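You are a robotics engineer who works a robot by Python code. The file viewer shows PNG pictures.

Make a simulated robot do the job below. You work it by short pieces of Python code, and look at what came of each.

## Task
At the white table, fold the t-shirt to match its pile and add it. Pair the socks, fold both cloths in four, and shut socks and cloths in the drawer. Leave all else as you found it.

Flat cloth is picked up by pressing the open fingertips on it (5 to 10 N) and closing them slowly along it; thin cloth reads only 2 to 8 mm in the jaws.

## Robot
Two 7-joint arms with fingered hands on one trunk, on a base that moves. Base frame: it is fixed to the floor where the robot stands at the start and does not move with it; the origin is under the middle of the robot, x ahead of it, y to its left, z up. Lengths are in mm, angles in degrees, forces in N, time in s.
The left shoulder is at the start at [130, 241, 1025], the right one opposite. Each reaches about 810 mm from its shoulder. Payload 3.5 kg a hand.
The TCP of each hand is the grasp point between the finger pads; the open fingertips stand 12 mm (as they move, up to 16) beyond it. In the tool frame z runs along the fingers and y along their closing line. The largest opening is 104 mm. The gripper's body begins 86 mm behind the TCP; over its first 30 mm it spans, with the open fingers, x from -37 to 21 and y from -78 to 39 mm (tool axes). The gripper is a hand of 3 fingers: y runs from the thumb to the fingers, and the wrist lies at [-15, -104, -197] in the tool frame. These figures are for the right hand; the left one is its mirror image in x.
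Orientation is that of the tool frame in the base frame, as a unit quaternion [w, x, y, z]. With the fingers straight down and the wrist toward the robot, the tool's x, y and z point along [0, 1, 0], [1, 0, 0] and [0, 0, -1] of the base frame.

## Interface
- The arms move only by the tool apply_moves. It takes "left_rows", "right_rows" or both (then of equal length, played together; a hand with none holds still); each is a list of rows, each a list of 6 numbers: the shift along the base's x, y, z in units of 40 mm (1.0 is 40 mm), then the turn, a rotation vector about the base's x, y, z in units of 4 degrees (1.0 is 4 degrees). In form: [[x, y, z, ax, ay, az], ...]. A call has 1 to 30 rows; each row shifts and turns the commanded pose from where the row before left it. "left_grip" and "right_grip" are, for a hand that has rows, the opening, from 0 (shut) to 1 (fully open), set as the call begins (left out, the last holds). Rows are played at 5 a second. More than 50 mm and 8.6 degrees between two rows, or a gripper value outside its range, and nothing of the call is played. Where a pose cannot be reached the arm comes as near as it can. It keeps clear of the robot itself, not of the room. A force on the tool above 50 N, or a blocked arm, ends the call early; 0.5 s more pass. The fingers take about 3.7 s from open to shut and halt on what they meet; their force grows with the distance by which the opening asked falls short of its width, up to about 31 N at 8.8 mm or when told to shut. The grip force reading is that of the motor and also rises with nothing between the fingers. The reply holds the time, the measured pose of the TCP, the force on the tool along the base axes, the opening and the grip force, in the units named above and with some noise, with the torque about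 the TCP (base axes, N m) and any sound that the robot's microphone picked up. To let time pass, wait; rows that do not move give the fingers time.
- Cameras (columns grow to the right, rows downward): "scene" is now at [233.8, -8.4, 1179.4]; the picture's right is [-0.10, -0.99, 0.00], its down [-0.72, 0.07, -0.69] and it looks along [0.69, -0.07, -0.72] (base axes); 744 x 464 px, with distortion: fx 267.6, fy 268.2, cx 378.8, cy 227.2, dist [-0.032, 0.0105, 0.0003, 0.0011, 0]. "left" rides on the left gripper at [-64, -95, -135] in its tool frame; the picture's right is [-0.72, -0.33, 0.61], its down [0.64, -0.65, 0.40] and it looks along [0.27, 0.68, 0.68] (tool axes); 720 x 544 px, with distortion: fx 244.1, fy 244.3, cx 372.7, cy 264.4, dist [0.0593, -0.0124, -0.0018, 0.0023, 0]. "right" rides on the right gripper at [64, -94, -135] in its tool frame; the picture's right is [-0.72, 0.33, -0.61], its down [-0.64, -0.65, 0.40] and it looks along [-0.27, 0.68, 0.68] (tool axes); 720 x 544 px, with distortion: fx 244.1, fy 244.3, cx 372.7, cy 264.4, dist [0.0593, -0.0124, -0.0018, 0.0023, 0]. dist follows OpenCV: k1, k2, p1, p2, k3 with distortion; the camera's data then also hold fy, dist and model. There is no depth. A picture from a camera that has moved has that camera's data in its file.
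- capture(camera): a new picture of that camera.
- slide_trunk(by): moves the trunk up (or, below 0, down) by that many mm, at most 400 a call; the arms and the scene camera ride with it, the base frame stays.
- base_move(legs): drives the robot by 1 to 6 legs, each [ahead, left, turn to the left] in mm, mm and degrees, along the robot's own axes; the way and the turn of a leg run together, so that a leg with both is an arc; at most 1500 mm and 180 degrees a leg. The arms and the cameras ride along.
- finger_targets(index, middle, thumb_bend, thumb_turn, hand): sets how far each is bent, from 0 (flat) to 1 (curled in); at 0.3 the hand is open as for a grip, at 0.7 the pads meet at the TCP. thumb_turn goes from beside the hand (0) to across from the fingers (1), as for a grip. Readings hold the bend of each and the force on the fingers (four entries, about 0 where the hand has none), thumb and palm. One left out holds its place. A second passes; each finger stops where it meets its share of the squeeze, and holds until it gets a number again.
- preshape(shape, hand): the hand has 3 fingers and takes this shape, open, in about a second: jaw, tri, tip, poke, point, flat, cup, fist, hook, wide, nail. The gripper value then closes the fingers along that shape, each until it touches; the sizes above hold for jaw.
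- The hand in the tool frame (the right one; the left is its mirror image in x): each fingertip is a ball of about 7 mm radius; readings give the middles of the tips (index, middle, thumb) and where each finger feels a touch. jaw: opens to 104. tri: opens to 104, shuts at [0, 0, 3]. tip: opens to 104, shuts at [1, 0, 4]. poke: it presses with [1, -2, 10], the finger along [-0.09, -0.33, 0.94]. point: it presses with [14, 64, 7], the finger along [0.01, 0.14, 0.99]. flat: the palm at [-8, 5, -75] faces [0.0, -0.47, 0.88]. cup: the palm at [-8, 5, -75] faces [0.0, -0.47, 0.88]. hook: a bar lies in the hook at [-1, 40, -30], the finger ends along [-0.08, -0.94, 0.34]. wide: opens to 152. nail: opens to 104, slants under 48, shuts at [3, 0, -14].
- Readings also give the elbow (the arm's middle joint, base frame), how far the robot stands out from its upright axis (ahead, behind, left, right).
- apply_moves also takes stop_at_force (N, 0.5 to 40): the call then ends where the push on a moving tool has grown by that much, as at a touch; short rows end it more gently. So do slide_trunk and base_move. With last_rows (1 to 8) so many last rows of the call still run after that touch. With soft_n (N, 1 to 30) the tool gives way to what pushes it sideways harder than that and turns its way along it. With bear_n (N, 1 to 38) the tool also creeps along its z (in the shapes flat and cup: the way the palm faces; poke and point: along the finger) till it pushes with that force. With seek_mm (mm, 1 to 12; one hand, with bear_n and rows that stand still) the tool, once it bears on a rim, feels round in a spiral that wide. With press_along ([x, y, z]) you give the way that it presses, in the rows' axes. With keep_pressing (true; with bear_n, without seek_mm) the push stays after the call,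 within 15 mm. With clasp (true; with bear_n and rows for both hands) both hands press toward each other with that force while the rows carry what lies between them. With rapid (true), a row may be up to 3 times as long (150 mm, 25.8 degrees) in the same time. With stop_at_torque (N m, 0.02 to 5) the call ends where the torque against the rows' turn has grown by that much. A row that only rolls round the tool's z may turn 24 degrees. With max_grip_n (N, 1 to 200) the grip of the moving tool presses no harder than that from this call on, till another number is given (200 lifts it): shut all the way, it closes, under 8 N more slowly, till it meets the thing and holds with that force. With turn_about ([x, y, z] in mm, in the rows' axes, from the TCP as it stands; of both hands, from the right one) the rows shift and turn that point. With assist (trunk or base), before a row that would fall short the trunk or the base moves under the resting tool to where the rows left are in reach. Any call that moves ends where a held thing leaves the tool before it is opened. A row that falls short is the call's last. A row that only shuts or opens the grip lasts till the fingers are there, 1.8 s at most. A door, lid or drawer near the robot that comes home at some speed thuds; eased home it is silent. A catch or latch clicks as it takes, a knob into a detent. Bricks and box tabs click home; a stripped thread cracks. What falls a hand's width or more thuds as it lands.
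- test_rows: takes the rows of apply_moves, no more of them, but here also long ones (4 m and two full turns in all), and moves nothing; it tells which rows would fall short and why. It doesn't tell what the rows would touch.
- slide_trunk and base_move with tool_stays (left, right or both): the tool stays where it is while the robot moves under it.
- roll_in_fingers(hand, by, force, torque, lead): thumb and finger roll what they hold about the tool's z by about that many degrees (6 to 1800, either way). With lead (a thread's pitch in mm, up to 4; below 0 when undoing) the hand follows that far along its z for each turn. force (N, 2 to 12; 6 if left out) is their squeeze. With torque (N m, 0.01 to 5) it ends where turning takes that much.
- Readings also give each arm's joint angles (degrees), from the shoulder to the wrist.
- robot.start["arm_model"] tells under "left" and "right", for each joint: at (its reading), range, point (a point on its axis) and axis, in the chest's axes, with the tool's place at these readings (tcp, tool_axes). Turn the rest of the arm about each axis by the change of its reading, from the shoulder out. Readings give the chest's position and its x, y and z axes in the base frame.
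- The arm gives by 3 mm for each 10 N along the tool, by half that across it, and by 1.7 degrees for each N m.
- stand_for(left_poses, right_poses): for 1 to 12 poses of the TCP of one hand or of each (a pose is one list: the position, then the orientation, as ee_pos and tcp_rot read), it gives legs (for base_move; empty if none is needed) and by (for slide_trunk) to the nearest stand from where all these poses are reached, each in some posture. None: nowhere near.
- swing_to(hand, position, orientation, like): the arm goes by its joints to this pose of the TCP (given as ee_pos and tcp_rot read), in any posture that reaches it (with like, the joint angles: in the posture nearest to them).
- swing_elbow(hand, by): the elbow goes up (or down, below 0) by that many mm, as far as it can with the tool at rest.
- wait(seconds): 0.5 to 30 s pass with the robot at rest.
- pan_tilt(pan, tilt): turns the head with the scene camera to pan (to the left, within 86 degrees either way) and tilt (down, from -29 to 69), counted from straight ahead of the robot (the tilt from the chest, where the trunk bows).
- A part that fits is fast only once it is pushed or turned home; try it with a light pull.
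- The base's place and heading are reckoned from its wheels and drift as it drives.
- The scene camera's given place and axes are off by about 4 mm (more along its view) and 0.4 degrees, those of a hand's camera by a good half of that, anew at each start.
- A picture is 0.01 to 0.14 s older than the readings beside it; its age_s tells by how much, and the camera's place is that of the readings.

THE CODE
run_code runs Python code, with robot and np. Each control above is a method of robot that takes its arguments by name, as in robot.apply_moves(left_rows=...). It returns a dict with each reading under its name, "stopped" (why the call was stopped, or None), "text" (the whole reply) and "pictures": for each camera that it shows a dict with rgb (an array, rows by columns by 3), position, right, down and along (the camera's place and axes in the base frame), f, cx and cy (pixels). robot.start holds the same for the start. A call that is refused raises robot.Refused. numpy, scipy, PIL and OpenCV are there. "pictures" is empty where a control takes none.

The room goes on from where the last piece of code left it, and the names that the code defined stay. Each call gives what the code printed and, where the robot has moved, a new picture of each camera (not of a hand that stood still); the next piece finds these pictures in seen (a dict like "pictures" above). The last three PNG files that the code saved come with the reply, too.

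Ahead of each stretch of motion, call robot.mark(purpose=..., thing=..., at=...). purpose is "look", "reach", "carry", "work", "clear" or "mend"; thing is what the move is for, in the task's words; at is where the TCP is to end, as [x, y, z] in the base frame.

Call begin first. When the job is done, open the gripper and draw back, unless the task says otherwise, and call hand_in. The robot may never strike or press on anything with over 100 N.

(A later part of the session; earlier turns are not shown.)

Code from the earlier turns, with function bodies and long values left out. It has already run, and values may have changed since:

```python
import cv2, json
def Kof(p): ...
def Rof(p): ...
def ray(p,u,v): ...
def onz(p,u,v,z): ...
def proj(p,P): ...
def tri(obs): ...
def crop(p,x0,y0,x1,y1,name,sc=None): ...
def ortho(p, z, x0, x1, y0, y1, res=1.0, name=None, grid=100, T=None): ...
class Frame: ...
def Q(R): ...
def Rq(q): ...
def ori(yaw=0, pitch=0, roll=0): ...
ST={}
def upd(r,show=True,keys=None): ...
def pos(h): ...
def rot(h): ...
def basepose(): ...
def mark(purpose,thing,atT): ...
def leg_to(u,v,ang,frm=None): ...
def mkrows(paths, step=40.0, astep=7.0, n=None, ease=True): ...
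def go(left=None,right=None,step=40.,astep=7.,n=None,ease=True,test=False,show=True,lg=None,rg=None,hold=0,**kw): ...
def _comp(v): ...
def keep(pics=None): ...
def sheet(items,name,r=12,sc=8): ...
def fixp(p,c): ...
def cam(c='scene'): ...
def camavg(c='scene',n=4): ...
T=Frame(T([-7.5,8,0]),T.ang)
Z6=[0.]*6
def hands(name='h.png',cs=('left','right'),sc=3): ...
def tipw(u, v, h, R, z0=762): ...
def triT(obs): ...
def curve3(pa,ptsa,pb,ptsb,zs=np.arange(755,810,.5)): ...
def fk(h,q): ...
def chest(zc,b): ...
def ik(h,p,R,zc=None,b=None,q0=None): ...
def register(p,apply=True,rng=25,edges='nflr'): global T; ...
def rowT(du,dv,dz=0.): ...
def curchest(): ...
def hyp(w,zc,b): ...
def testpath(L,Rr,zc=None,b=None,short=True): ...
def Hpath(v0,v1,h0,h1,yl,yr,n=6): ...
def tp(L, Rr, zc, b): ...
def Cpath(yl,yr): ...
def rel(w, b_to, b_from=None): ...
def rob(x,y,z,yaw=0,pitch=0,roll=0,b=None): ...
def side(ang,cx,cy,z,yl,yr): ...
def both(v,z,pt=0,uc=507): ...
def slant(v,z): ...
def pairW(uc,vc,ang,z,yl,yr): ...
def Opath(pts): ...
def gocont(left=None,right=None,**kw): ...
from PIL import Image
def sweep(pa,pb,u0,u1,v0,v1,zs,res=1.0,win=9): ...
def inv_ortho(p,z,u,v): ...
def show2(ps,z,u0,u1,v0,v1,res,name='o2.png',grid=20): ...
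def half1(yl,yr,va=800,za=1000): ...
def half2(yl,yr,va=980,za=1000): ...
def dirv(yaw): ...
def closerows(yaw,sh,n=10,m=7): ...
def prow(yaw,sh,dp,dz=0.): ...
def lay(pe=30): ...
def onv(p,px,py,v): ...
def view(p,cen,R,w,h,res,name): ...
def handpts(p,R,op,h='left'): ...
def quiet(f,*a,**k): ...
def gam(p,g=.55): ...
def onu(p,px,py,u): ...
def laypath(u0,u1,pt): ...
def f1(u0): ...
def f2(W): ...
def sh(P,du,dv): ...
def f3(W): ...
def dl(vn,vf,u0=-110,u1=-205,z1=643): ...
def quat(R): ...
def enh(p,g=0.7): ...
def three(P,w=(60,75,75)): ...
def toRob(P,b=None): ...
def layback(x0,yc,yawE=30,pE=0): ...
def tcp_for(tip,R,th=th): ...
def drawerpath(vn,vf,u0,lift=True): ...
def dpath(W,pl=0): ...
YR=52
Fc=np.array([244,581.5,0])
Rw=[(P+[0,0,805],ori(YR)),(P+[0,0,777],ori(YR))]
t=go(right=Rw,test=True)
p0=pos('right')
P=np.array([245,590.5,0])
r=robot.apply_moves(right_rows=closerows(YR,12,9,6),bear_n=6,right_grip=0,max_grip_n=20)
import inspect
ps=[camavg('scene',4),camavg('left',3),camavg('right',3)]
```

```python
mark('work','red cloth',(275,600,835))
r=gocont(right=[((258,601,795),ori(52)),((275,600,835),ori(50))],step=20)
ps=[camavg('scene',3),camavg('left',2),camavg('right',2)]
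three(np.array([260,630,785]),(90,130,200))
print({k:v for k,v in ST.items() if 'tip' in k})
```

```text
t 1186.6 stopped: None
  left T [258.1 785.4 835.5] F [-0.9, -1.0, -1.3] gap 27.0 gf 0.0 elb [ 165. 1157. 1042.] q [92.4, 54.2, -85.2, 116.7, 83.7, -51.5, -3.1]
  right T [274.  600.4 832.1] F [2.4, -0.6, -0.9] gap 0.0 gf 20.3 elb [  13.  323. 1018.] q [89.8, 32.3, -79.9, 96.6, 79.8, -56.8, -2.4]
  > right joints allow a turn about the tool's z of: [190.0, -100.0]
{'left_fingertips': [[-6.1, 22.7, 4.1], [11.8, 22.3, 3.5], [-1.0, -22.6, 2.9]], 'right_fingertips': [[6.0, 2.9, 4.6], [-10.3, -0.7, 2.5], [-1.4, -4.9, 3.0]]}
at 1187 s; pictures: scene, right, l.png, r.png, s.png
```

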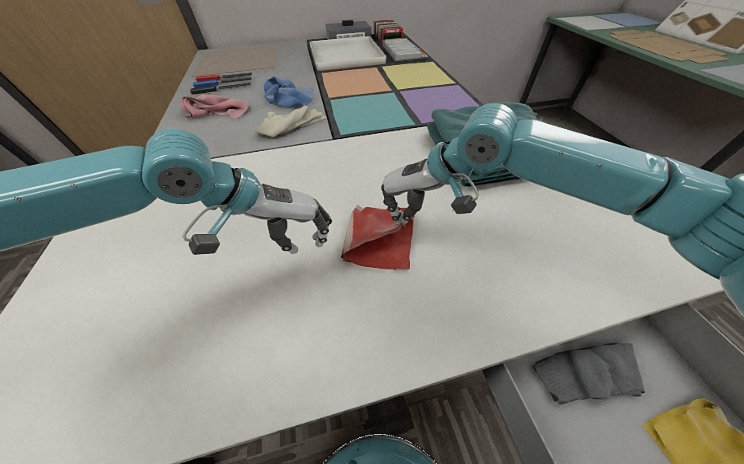

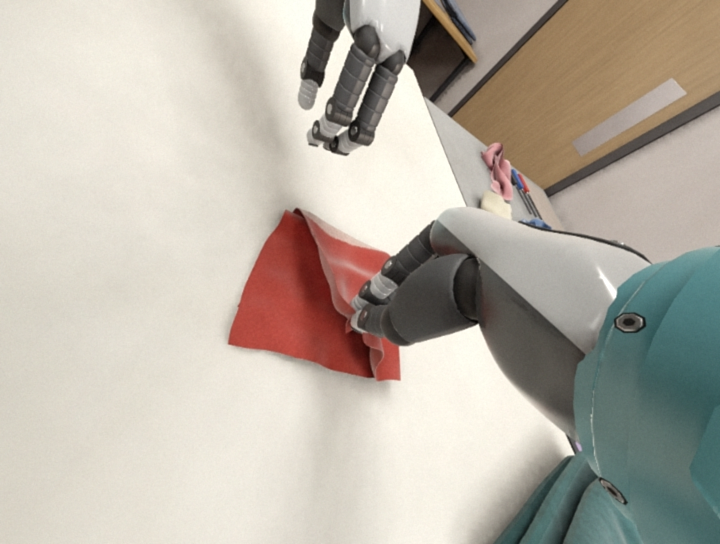

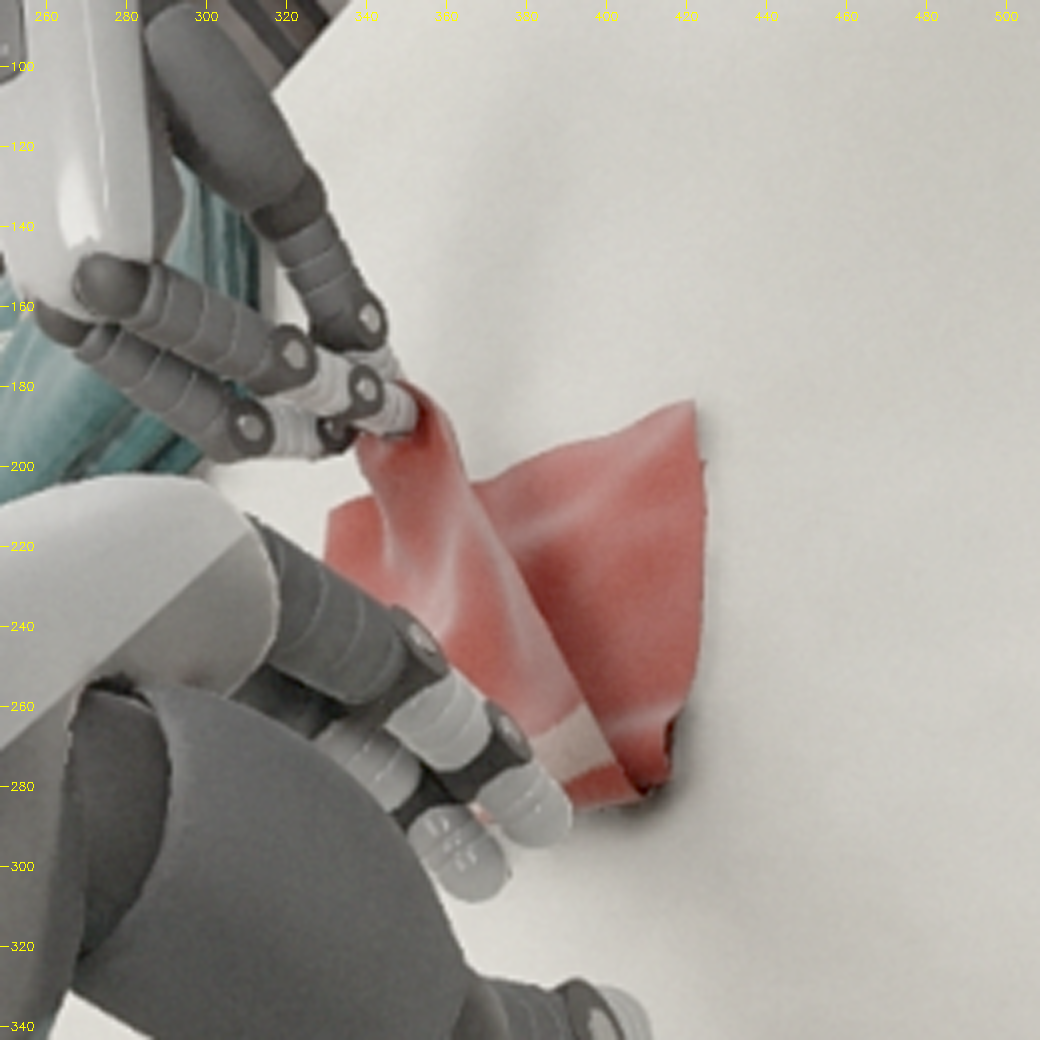

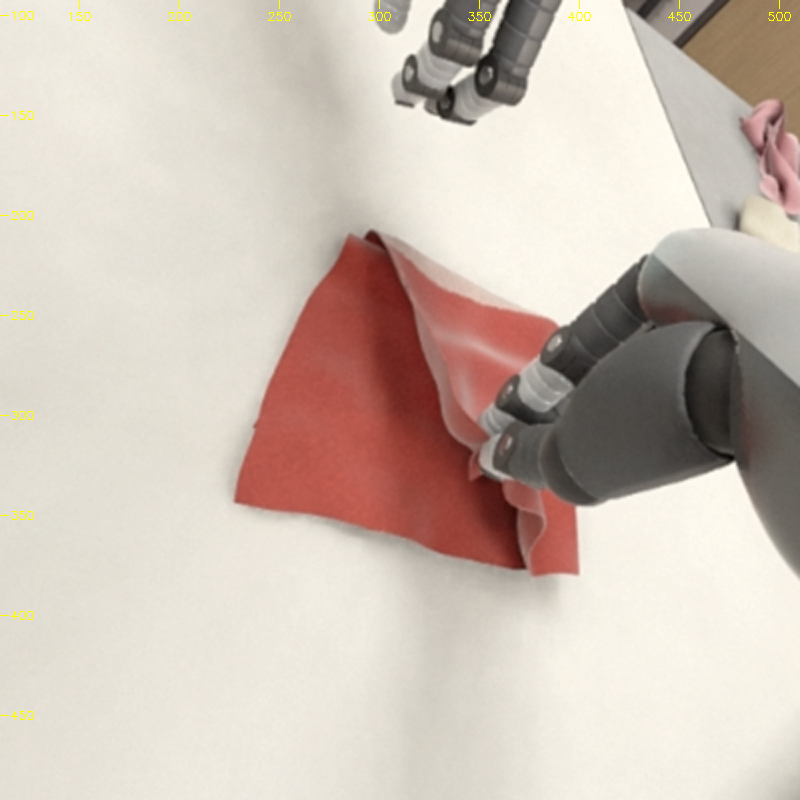

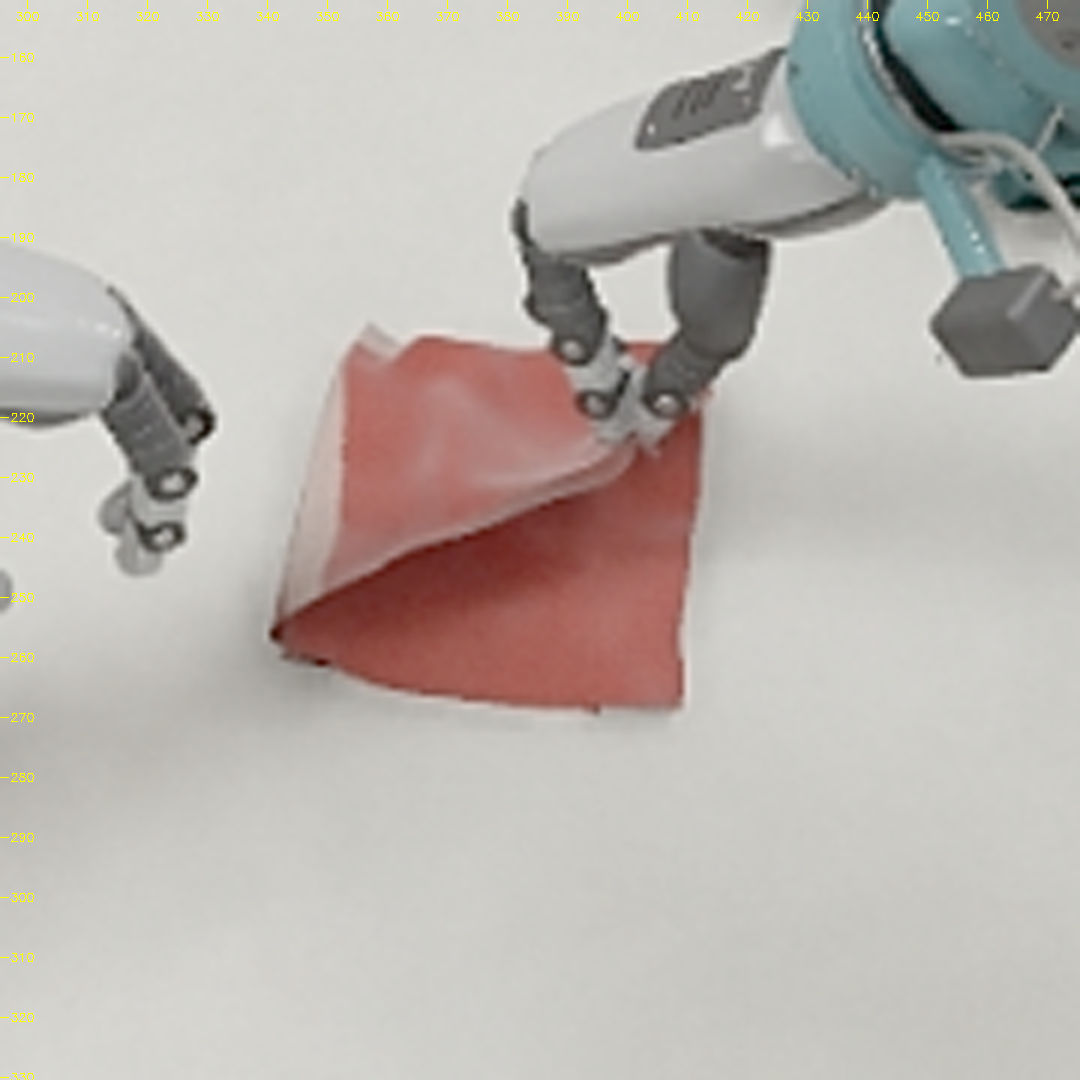

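```python
show2([ps[0],ps[2],ps[1]],766,170,400,530,750,2.4,'o2.png',grid=50)
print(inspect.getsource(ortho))
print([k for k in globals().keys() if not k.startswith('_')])
```

```text
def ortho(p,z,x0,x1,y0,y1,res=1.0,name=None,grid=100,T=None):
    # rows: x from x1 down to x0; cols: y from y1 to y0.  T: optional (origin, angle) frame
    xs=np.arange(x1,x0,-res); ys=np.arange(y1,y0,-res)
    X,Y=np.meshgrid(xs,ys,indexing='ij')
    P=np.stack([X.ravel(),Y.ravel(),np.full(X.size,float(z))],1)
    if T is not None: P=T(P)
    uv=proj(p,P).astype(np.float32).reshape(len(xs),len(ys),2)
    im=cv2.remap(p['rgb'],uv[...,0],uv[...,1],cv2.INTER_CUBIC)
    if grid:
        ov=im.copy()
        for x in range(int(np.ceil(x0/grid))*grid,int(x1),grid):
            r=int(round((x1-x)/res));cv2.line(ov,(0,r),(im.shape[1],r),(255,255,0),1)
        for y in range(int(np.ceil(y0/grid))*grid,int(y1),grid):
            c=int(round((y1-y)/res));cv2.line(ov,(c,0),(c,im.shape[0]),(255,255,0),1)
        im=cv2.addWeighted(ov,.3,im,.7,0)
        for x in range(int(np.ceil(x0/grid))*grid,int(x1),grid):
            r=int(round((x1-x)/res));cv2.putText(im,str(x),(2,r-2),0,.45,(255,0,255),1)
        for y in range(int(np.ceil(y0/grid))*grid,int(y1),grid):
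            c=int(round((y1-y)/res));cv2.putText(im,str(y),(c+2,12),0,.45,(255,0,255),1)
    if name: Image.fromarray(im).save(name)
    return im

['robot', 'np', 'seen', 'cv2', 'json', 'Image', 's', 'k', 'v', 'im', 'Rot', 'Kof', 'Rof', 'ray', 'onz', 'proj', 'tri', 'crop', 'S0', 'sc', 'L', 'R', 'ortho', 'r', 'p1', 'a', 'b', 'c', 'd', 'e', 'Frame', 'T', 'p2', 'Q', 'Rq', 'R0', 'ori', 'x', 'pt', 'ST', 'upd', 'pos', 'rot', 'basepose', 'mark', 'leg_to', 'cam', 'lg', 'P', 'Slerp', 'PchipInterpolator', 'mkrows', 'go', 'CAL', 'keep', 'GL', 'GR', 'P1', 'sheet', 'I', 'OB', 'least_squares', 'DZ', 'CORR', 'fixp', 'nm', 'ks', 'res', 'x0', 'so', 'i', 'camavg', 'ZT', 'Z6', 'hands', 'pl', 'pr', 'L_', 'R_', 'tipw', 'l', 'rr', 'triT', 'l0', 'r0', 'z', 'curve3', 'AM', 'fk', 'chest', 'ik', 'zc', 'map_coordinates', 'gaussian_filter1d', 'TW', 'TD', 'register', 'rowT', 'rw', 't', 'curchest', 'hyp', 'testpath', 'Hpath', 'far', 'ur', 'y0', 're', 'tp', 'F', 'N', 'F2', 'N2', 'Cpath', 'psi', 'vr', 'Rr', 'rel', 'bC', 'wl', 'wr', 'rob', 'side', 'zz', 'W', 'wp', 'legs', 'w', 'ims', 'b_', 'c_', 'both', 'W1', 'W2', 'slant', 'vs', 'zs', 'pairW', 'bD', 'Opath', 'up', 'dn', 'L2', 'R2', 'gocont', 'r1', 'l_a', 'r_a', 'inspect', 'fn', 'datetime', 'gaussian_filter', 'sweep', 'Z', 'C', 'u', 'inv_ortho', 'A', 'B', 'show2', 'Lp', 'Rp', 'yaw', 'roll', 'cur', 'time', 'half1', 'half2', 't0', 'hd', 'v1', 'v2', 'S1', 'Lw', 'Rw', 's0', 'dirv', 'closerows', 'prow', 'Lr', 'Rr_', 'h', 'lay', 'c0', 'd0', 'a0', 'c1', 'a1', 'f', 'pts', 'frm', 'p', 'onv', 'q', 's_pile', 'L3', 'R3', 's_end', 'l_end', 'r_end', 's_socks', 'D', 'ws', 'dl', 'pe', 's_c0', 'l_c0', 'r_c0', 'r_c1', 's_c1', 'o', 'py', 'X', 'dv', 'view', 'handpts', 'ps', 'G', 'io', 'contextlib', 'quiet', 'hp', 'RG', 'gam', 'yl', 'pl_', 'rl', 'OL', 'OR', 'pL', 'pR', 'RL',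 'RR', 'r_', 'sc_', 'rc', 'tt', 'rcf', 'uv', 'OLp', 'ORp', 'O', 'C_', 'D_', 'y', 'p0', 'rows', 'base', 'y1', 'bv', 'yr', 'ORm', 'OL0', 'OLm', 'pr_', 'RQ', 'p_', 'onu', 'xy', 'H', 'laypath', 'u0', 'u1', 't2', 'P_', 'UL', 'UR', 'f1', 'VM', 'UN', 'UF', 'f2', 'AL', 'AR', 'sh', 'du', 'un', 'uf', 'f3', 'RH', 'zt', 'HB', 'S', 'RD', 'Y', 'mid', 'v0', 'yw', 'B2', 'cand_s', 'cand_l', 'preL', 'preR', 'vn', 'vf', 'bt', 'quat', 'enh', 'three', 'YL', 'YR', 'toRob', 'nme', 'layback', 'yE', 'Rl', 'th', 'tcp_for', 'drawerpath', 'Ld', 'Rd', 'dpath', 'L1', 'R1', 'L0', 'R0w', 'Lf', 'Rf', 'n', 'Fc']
at 1187 s; pictures: o2.png
```

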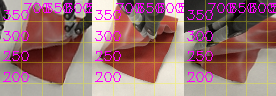

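```python
show2([ps[0],ps[2],ps[1]],766,170,400,530,750,0.4,'o2.png',grid=50)
```

```text
at 1187 s; pictures: o2.png
```

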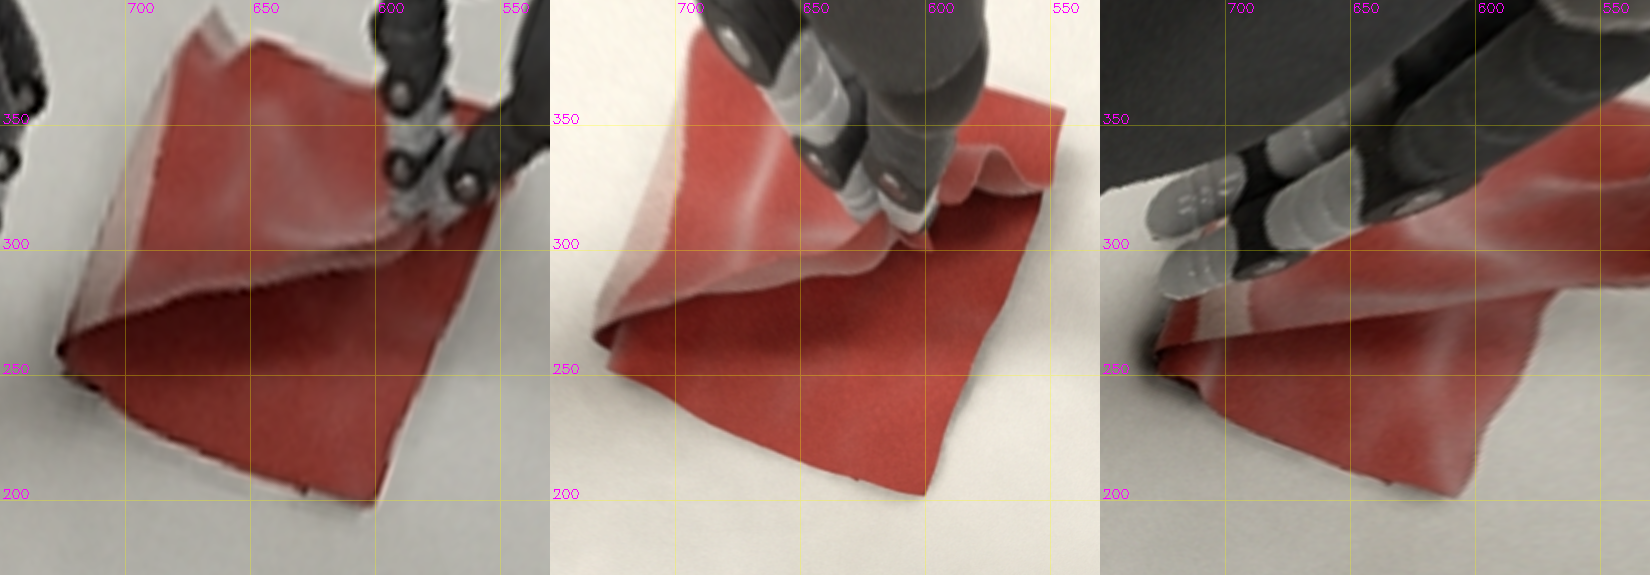

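```python
Lw=[((215,700,838),ori(-52)),((226,620,815),ori(-24)),((231,600,795),ori(-20))]
Rw=[((305,615,838),ori(60)),((335,634,834),ori(68)),((345,640,830),ori(70))]
t=go(left=Lw,right=Rw,test=True)
if 'every row is in reach' in t['text']:
    mark('reach','red cloth',(231,600,795))
    r=gocont(left=Lw,right=Rw,step=30,lg=0.28)
    ps=[camavg('scene',3),camavg('left',2),camavg('right',2)]
    three(np.array([240,620,775]),(90,130,130))
    print({k:v for k,v in ST.items() if 'tip' in k})
```

```text
TEST 11 every row is in reach
left fingertips at the last pose, as now bent (base frame): [[702.0, 137.0, 791.0], [703.0, 154.0, 791.0], [658.0, 145.0, 792.0]]
right fingertips at the last pose, as now bent (base frame): [[772.0, 219.0, 826.0], [788.0, 215.0, 828.0], [778.0, 211.0, 827.0]]
t 1189.3 stopped: None
  left T [231.4 599.6 794.3] F [-0.2, 0.7, -0.1] gap 27.0 gf 0.0 elb [198. 923. 988.] q [86.2, 7.3, -88.4, 100.9, 35.6, -90.7, 86.6]
  right T [344.8 639.8 830.2] F [2.4, -1.7, -0.7] gap 0.0 gf 20.2 elb [  70.  417. 1018.] q [90.9, 11.2, -75.1, 59.4, 96.9, -65.4, -43.5]
  > left joints allow a turn about the tool's z of: [110.0, -70.0]
  > right joints allow a turn about the tool's z of: [140.0, -20.0]
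{'left_fingertips': [[-6.1, 22.7, 4.1], [11.8, 22.3, 3.5], [-1.0, -22.6, 2.9]], 'right_fingertips': [[6.6, 1.0, 3.6], [-9.9, 0.0, 1.7], [-2.6, -4.6, 3.3]]}
at 1190 s; pictures: scene, right, left, l.png, r.png, s.png
```

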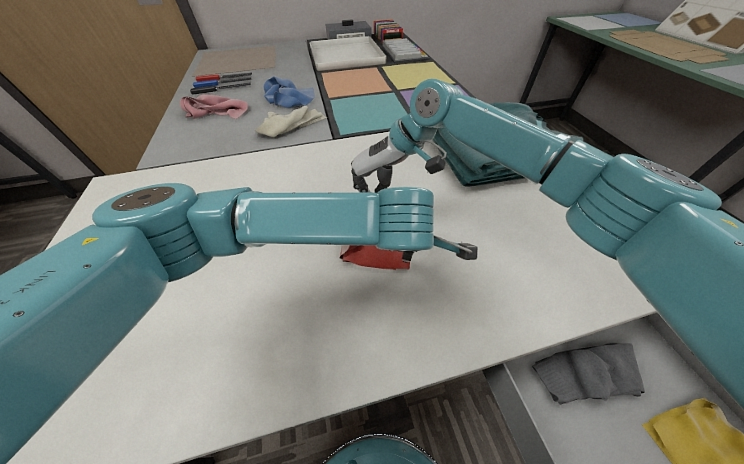

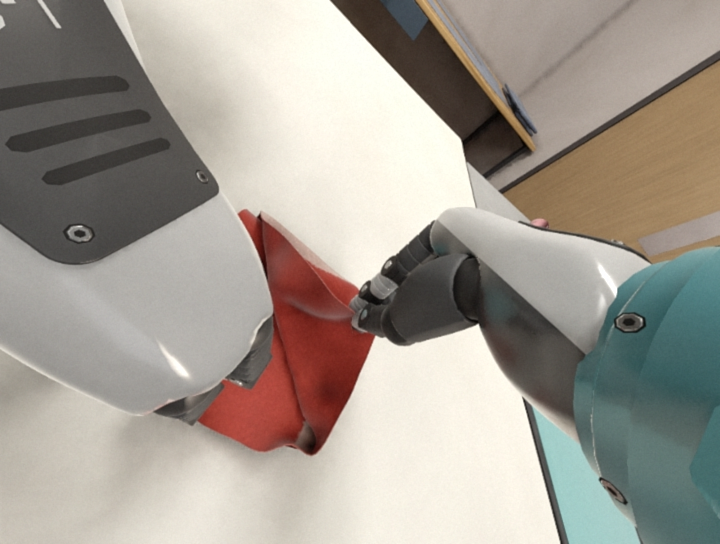

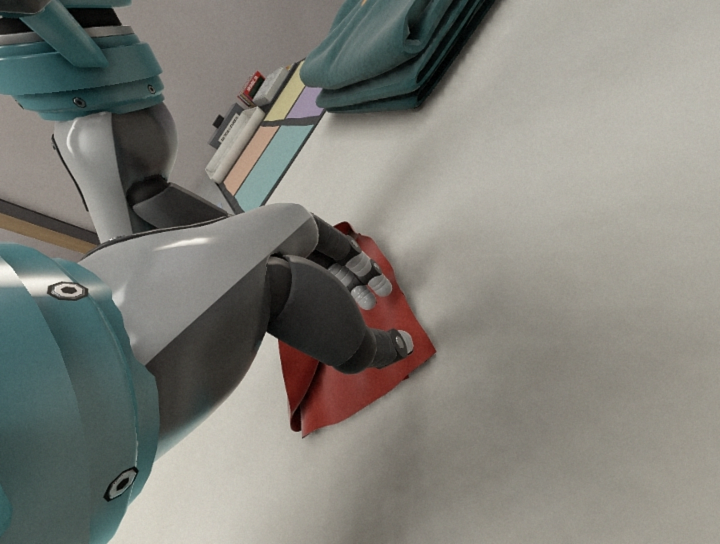

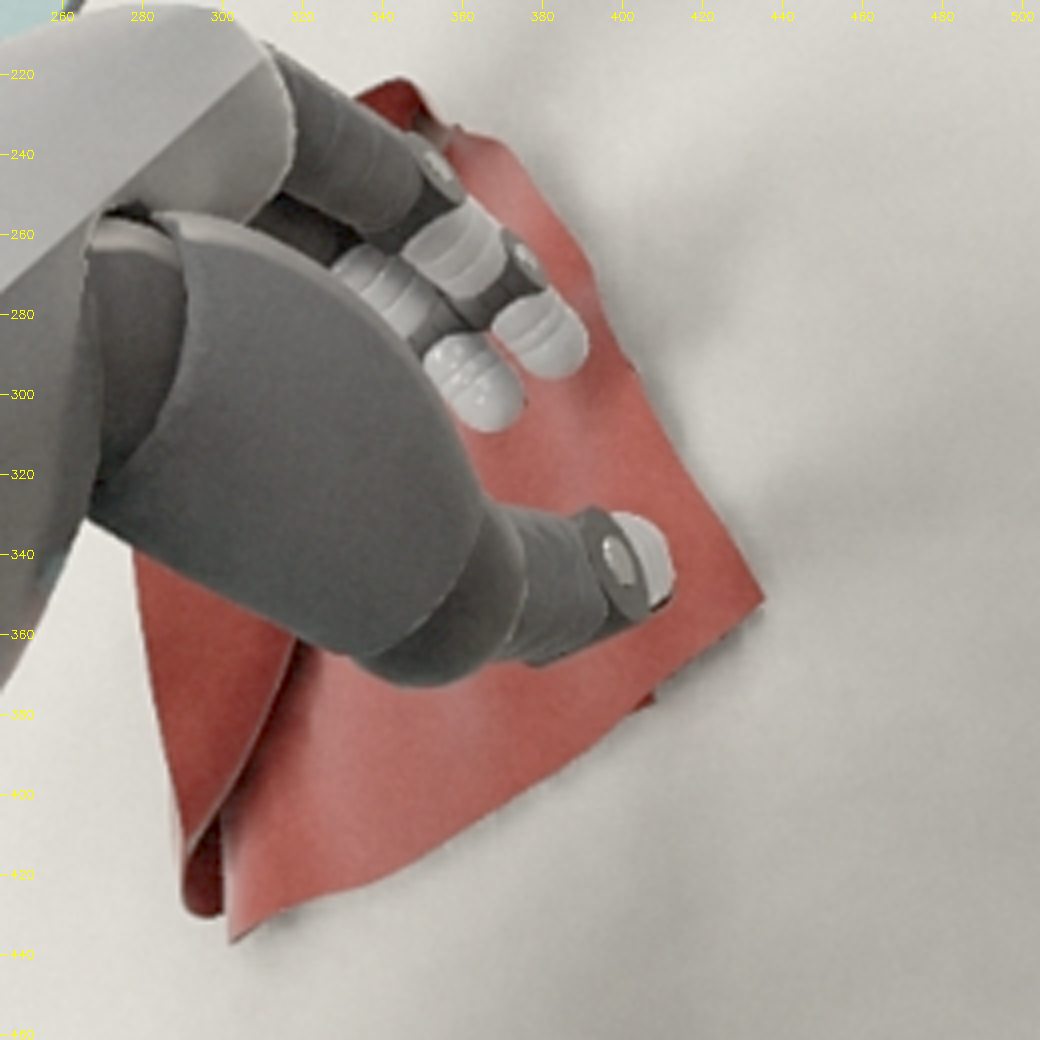

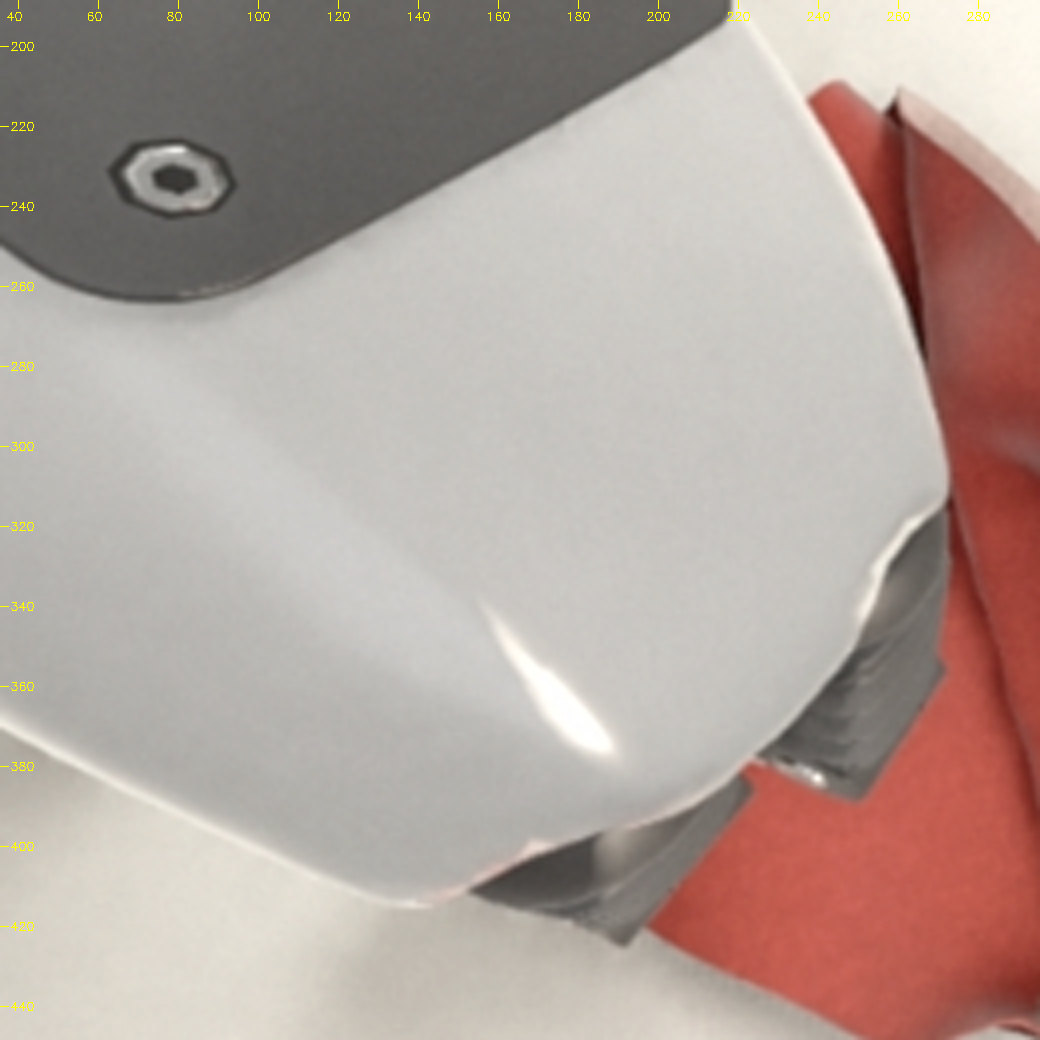

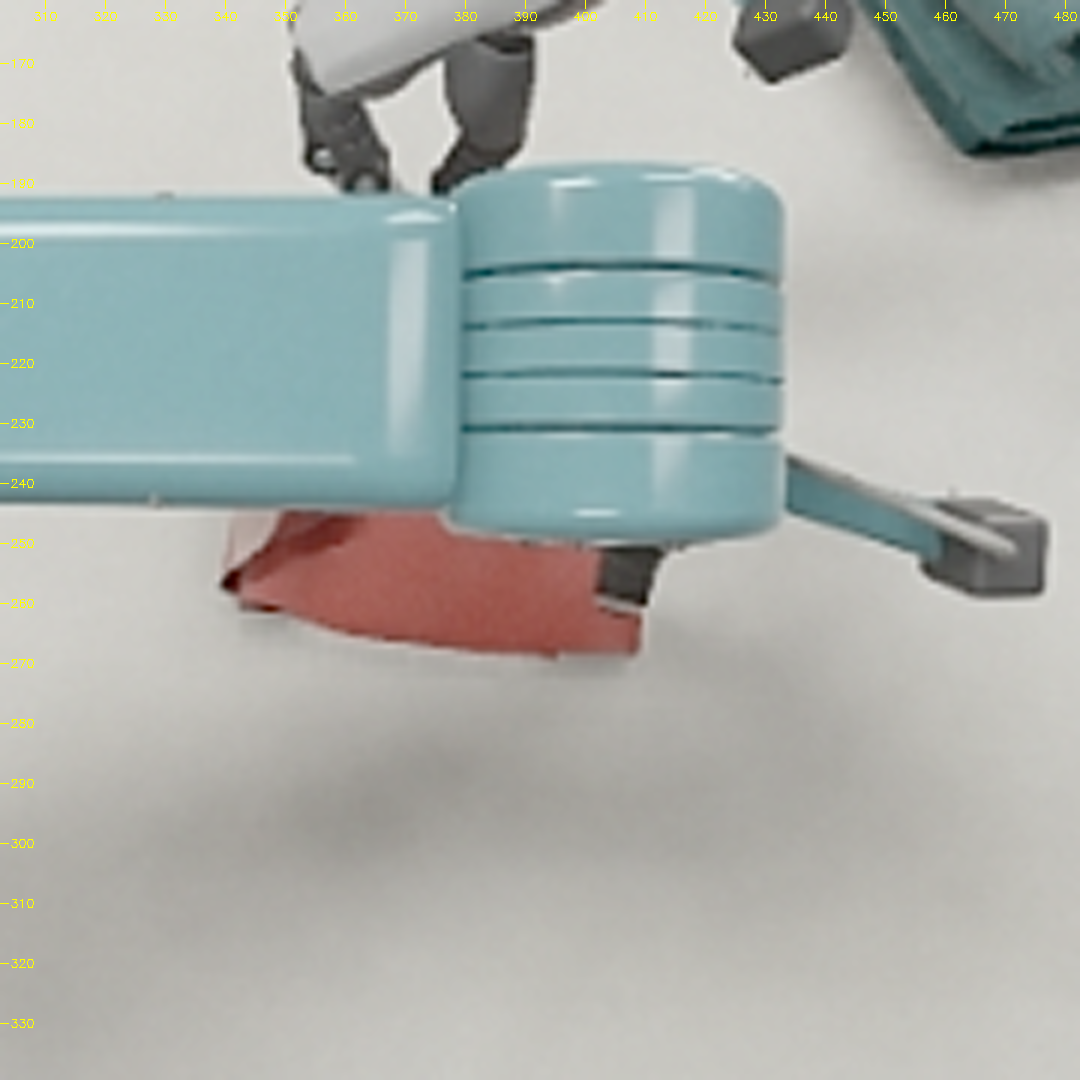

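```python
im=ortho(ps[1],765,170,330,540,700,0.2,T=T,grid=20)
def putT(im,u,v,u1,v1,res,c=(0,255,0)): cv2.circle(im,(int((v1-v)/res),int((u1-u)/res)),int(7/res),c,1)
for tp_ in ST['left_fingertips']:
    w=pos('left')+rot('left')@np.array(tp_); print(w); putT(im,w[0],w[1],330,700,0.2)
Image.fromarray(im).save('o.png')
crop(enh(ps[2],0.8),280,240,440,400,'r.png')
```

```text
[250.60511919 586.13595364 790.13625332]
[256.34687674 603.09479576 790.73616495]
[209.77739874 606.40599062 791.46397462]
at 1190 s; pictures: o.png, r.png
```

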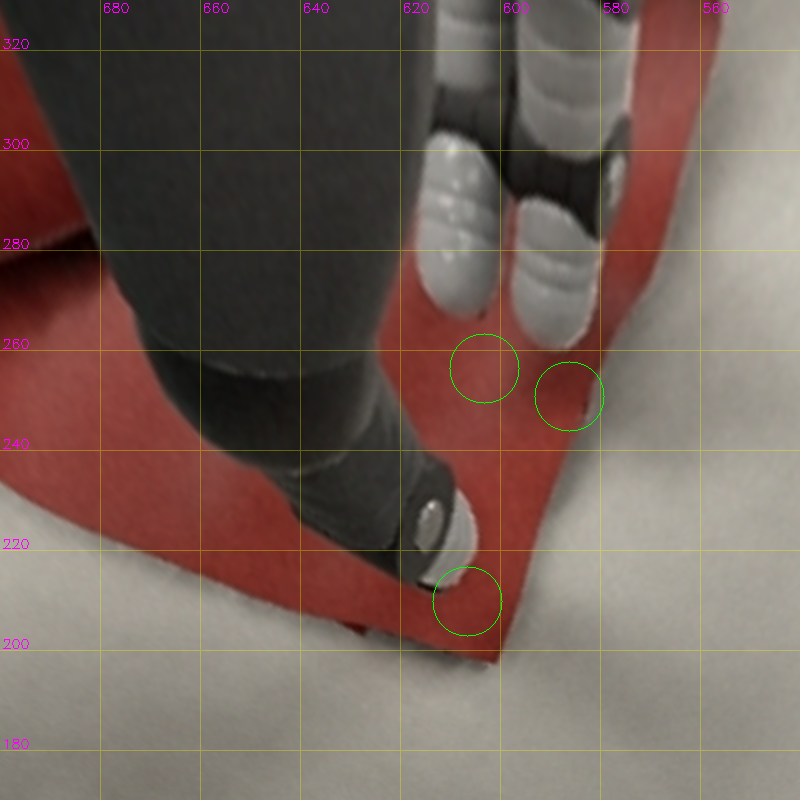

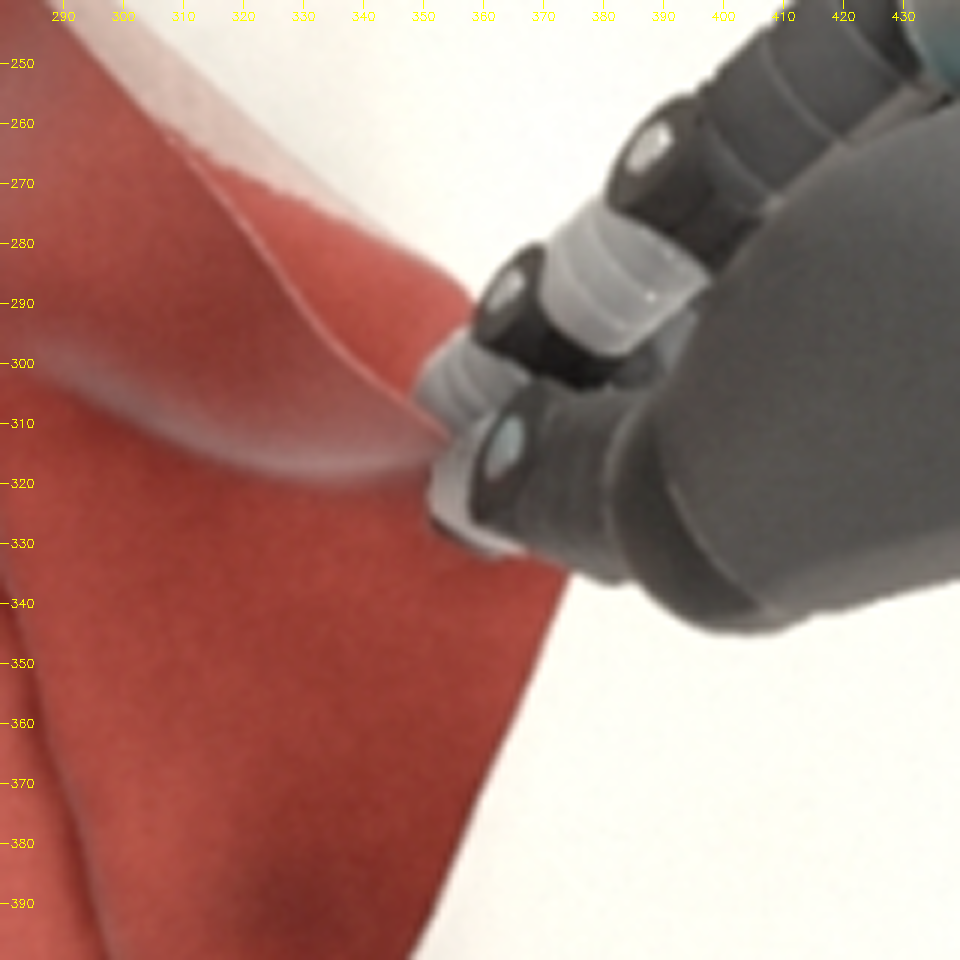

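```python
mark('reach','red cloth',(230,601.5,773))
r=go(left=[((230,601.5,778),ori(-20))],step=15,show=False)
r=robot.apply_moves(left_rows=[Z6]*4,bear_n=6); upd(r,False); print(pos('left'),r['left_force'],r['stopped'])
mark('work','red cloth',(238,598,773))
r=robot.apply_moves(left_rows=closerows(-20,9,9,6),left_grip=0,bear_n=6,max_grip_n=20); upd(r)
print({k:v for k,v in ST.items() if 'tip' in k})
ps=[camavg('scene',1),camavg('left',2),camavg('right',2)]
three(np.array([240,610,775]),(90,110,130))
```

```text
[230.10487394 600.95466789 772.9       ] [-0.4, 1.5, 6.7] None
t 1194.0 stopped: None
  left T [237.9 597.9 773. ] F [-0.8, 0.6, 3.5] gap 0.0 gf 20.5 elb [194. 924. 977.] q [84.1, 7.3, -89.6, 98.2, 33.2, -87.7, 85.9]
  right T [344.7 639.9 830. ] F [2.1, -0.6, -1.4] gap 0.0 gf 20.2 elb [  70.  417. 1018.] q [90.8, 11.2, -75.1, 59.5, 96.8, -65.3, -43.4]
  > left_mean force: [-0.22, 0.29, 6.01]
  > right_mean force: [2.06, -0.57, -1.39]
  > left joints allow a turn about the tool's z of: [100.0, -80.0]
{'left_fingertips': [[-7.5, -2.1, 1.9], [11.3, 4.8, 3.9], [2.1, -4.6, 2.7]], 'right_fingertips': [[6.6, 1.0, 3.6], [-9.9, 0.0, 1.7], [-2.6, -4.6, 3.3]]}
at 1194 s; pictures: scene, left, l.png, r.png, s.png
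```

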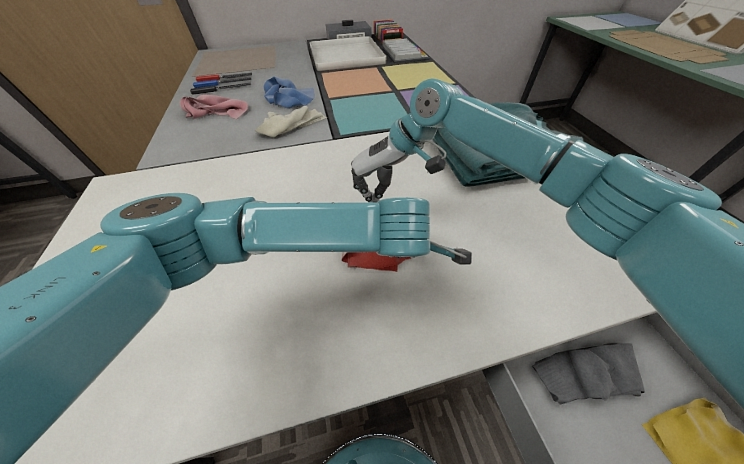

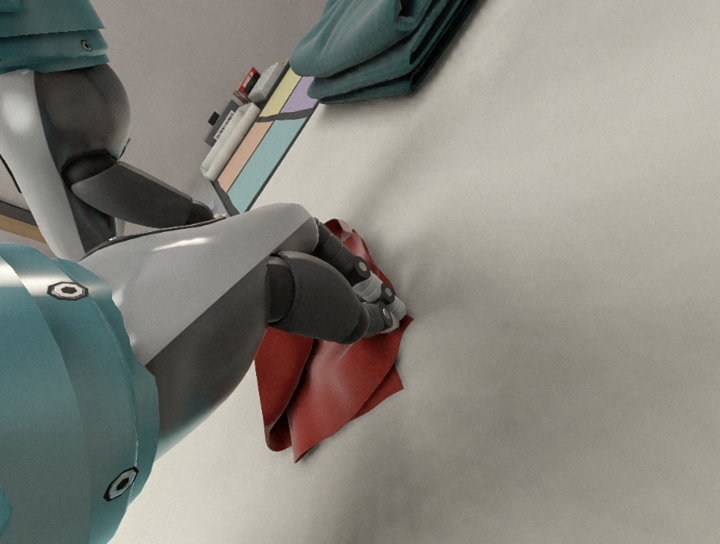

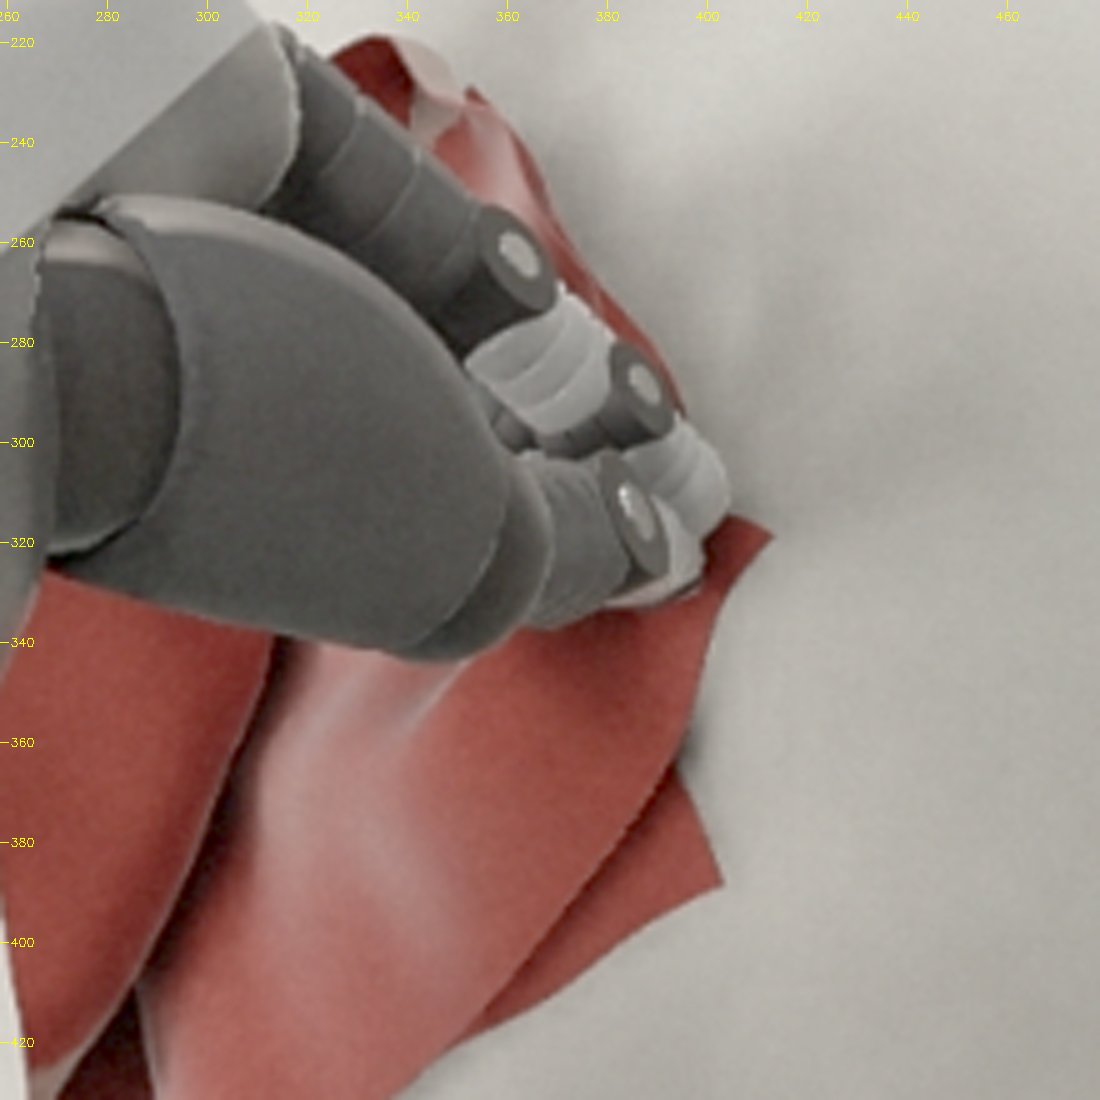

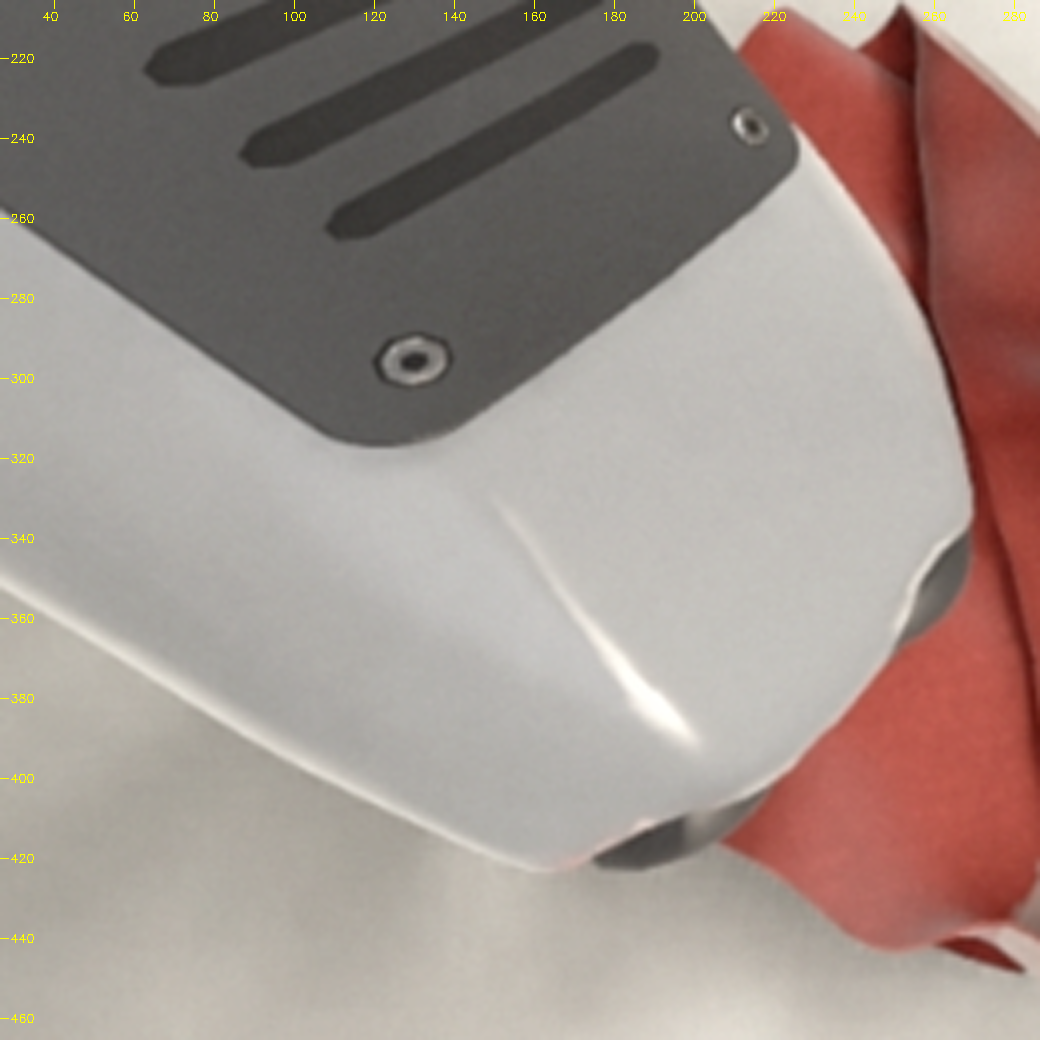

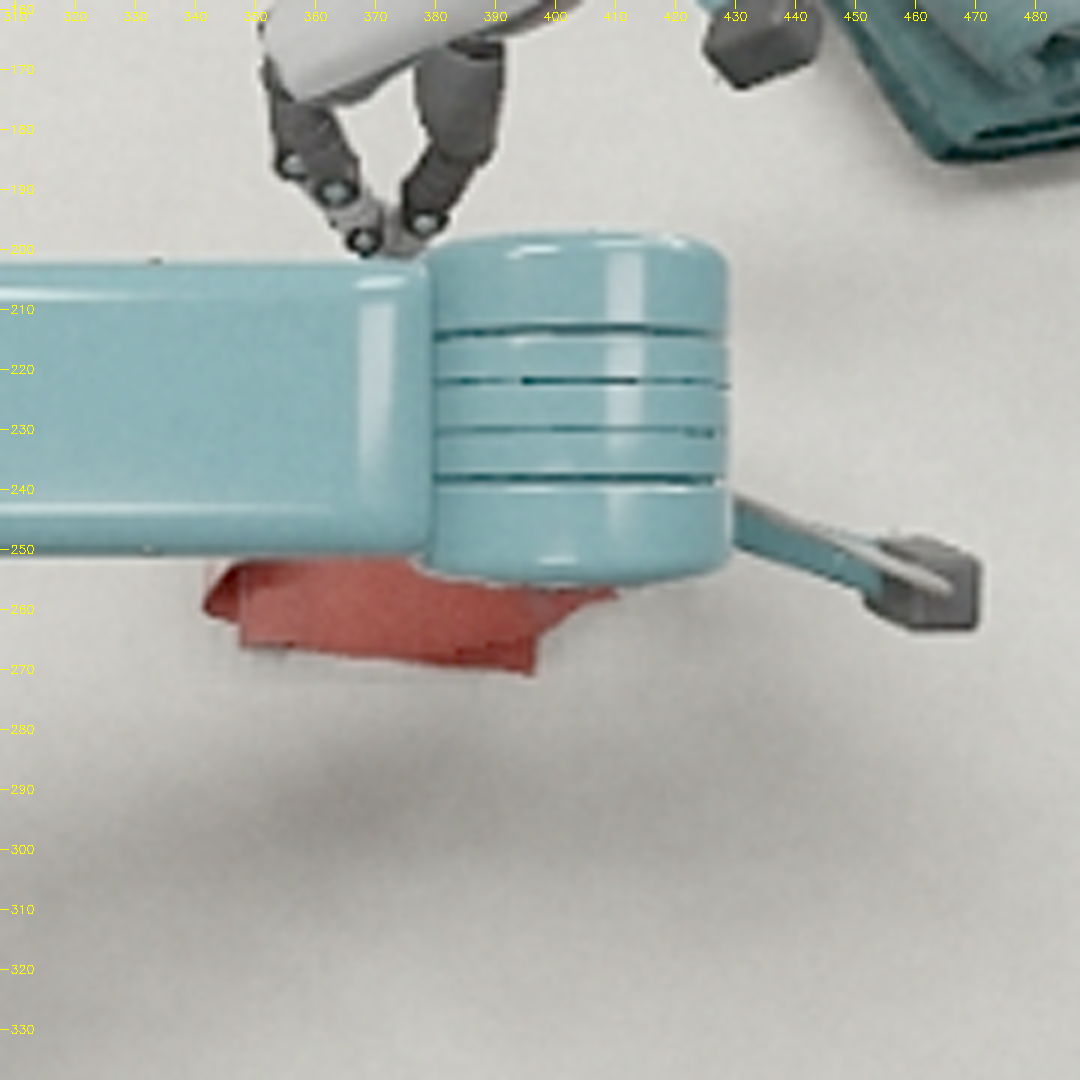

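```python
print(toRob(pos('left')),toRob(pos('right')))
Lw=[rob(515,-50,800,-6,0),rob(505,-10,850,-12,3),rob(515,50,885,-20,8)]
Rw=[rob(620,8,850,83,0),rob(635,-15,890,72,3),rob(640,-55,915,55,8)]
t=go(left=Lw,right=Rw,test=True)
if 'every row is in reach' in t['text']:
    mark('work','red cloth',Lw[-1][0])
    r=gocont(left=Lw,right=Rw,step=20,astep=5)
    ps=[camavg('scene',2),camavg('left',2),camavg('right',2)]
    print({k:v for k,v in ST.items() if 'tip' in k})
```

```text
[518.1 -56.2 773. ] [610.8  11.6 830. ]
TEST 6 every row is in reach
left fingertips at the last pose, as now bent (base frame): [[678.0, 245.0, 880.0], [688.0, 260.0, 881.0], [677.0, 254.0, 880.0]]
right fingertips at the last pose, as now bent (base frame): [[805.0, 156.0, 911.0], [818.0, 146.0, 913.0], [809.0, 146.0, 911.0]]
t 1196.9 stopped: None
  left T [262.1 701.4 883.1] F [-0.8, 0.3, -0.7] gap 0.0 gf 19.8 elb [ 205. 1063. 1029.] q [91.9, 34.4, -80.5, 125.6, 41.0, -81.8, 70.1]
  right T [356.5 568.  914.8] F [2.4, 0.1, -0.6] gap 0.0 gf 19.9 elb [  29.  334. 1051.] q [96.5, 29.1, -74.9, 81.4, 86.0, -55.5, -5.8]
  > left joints allow a turn about the tool's z of: [220.0, -100.0]
  > right joints allow a turn about the tool's z of: [150.0, -60.0]
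{'left_fingertips': [[-7.0, -1.3, 3.5], [11.3, 4.9, 2.8], [3.1, -3.9, 3.1]], 'right_fingertips': [[5.4, 1.6, 4.2], [-9.9, -0.6, 1.8], [-1.2, -5.6, 2.6]]}
at 1197 s; pictures: scene, right, left
```

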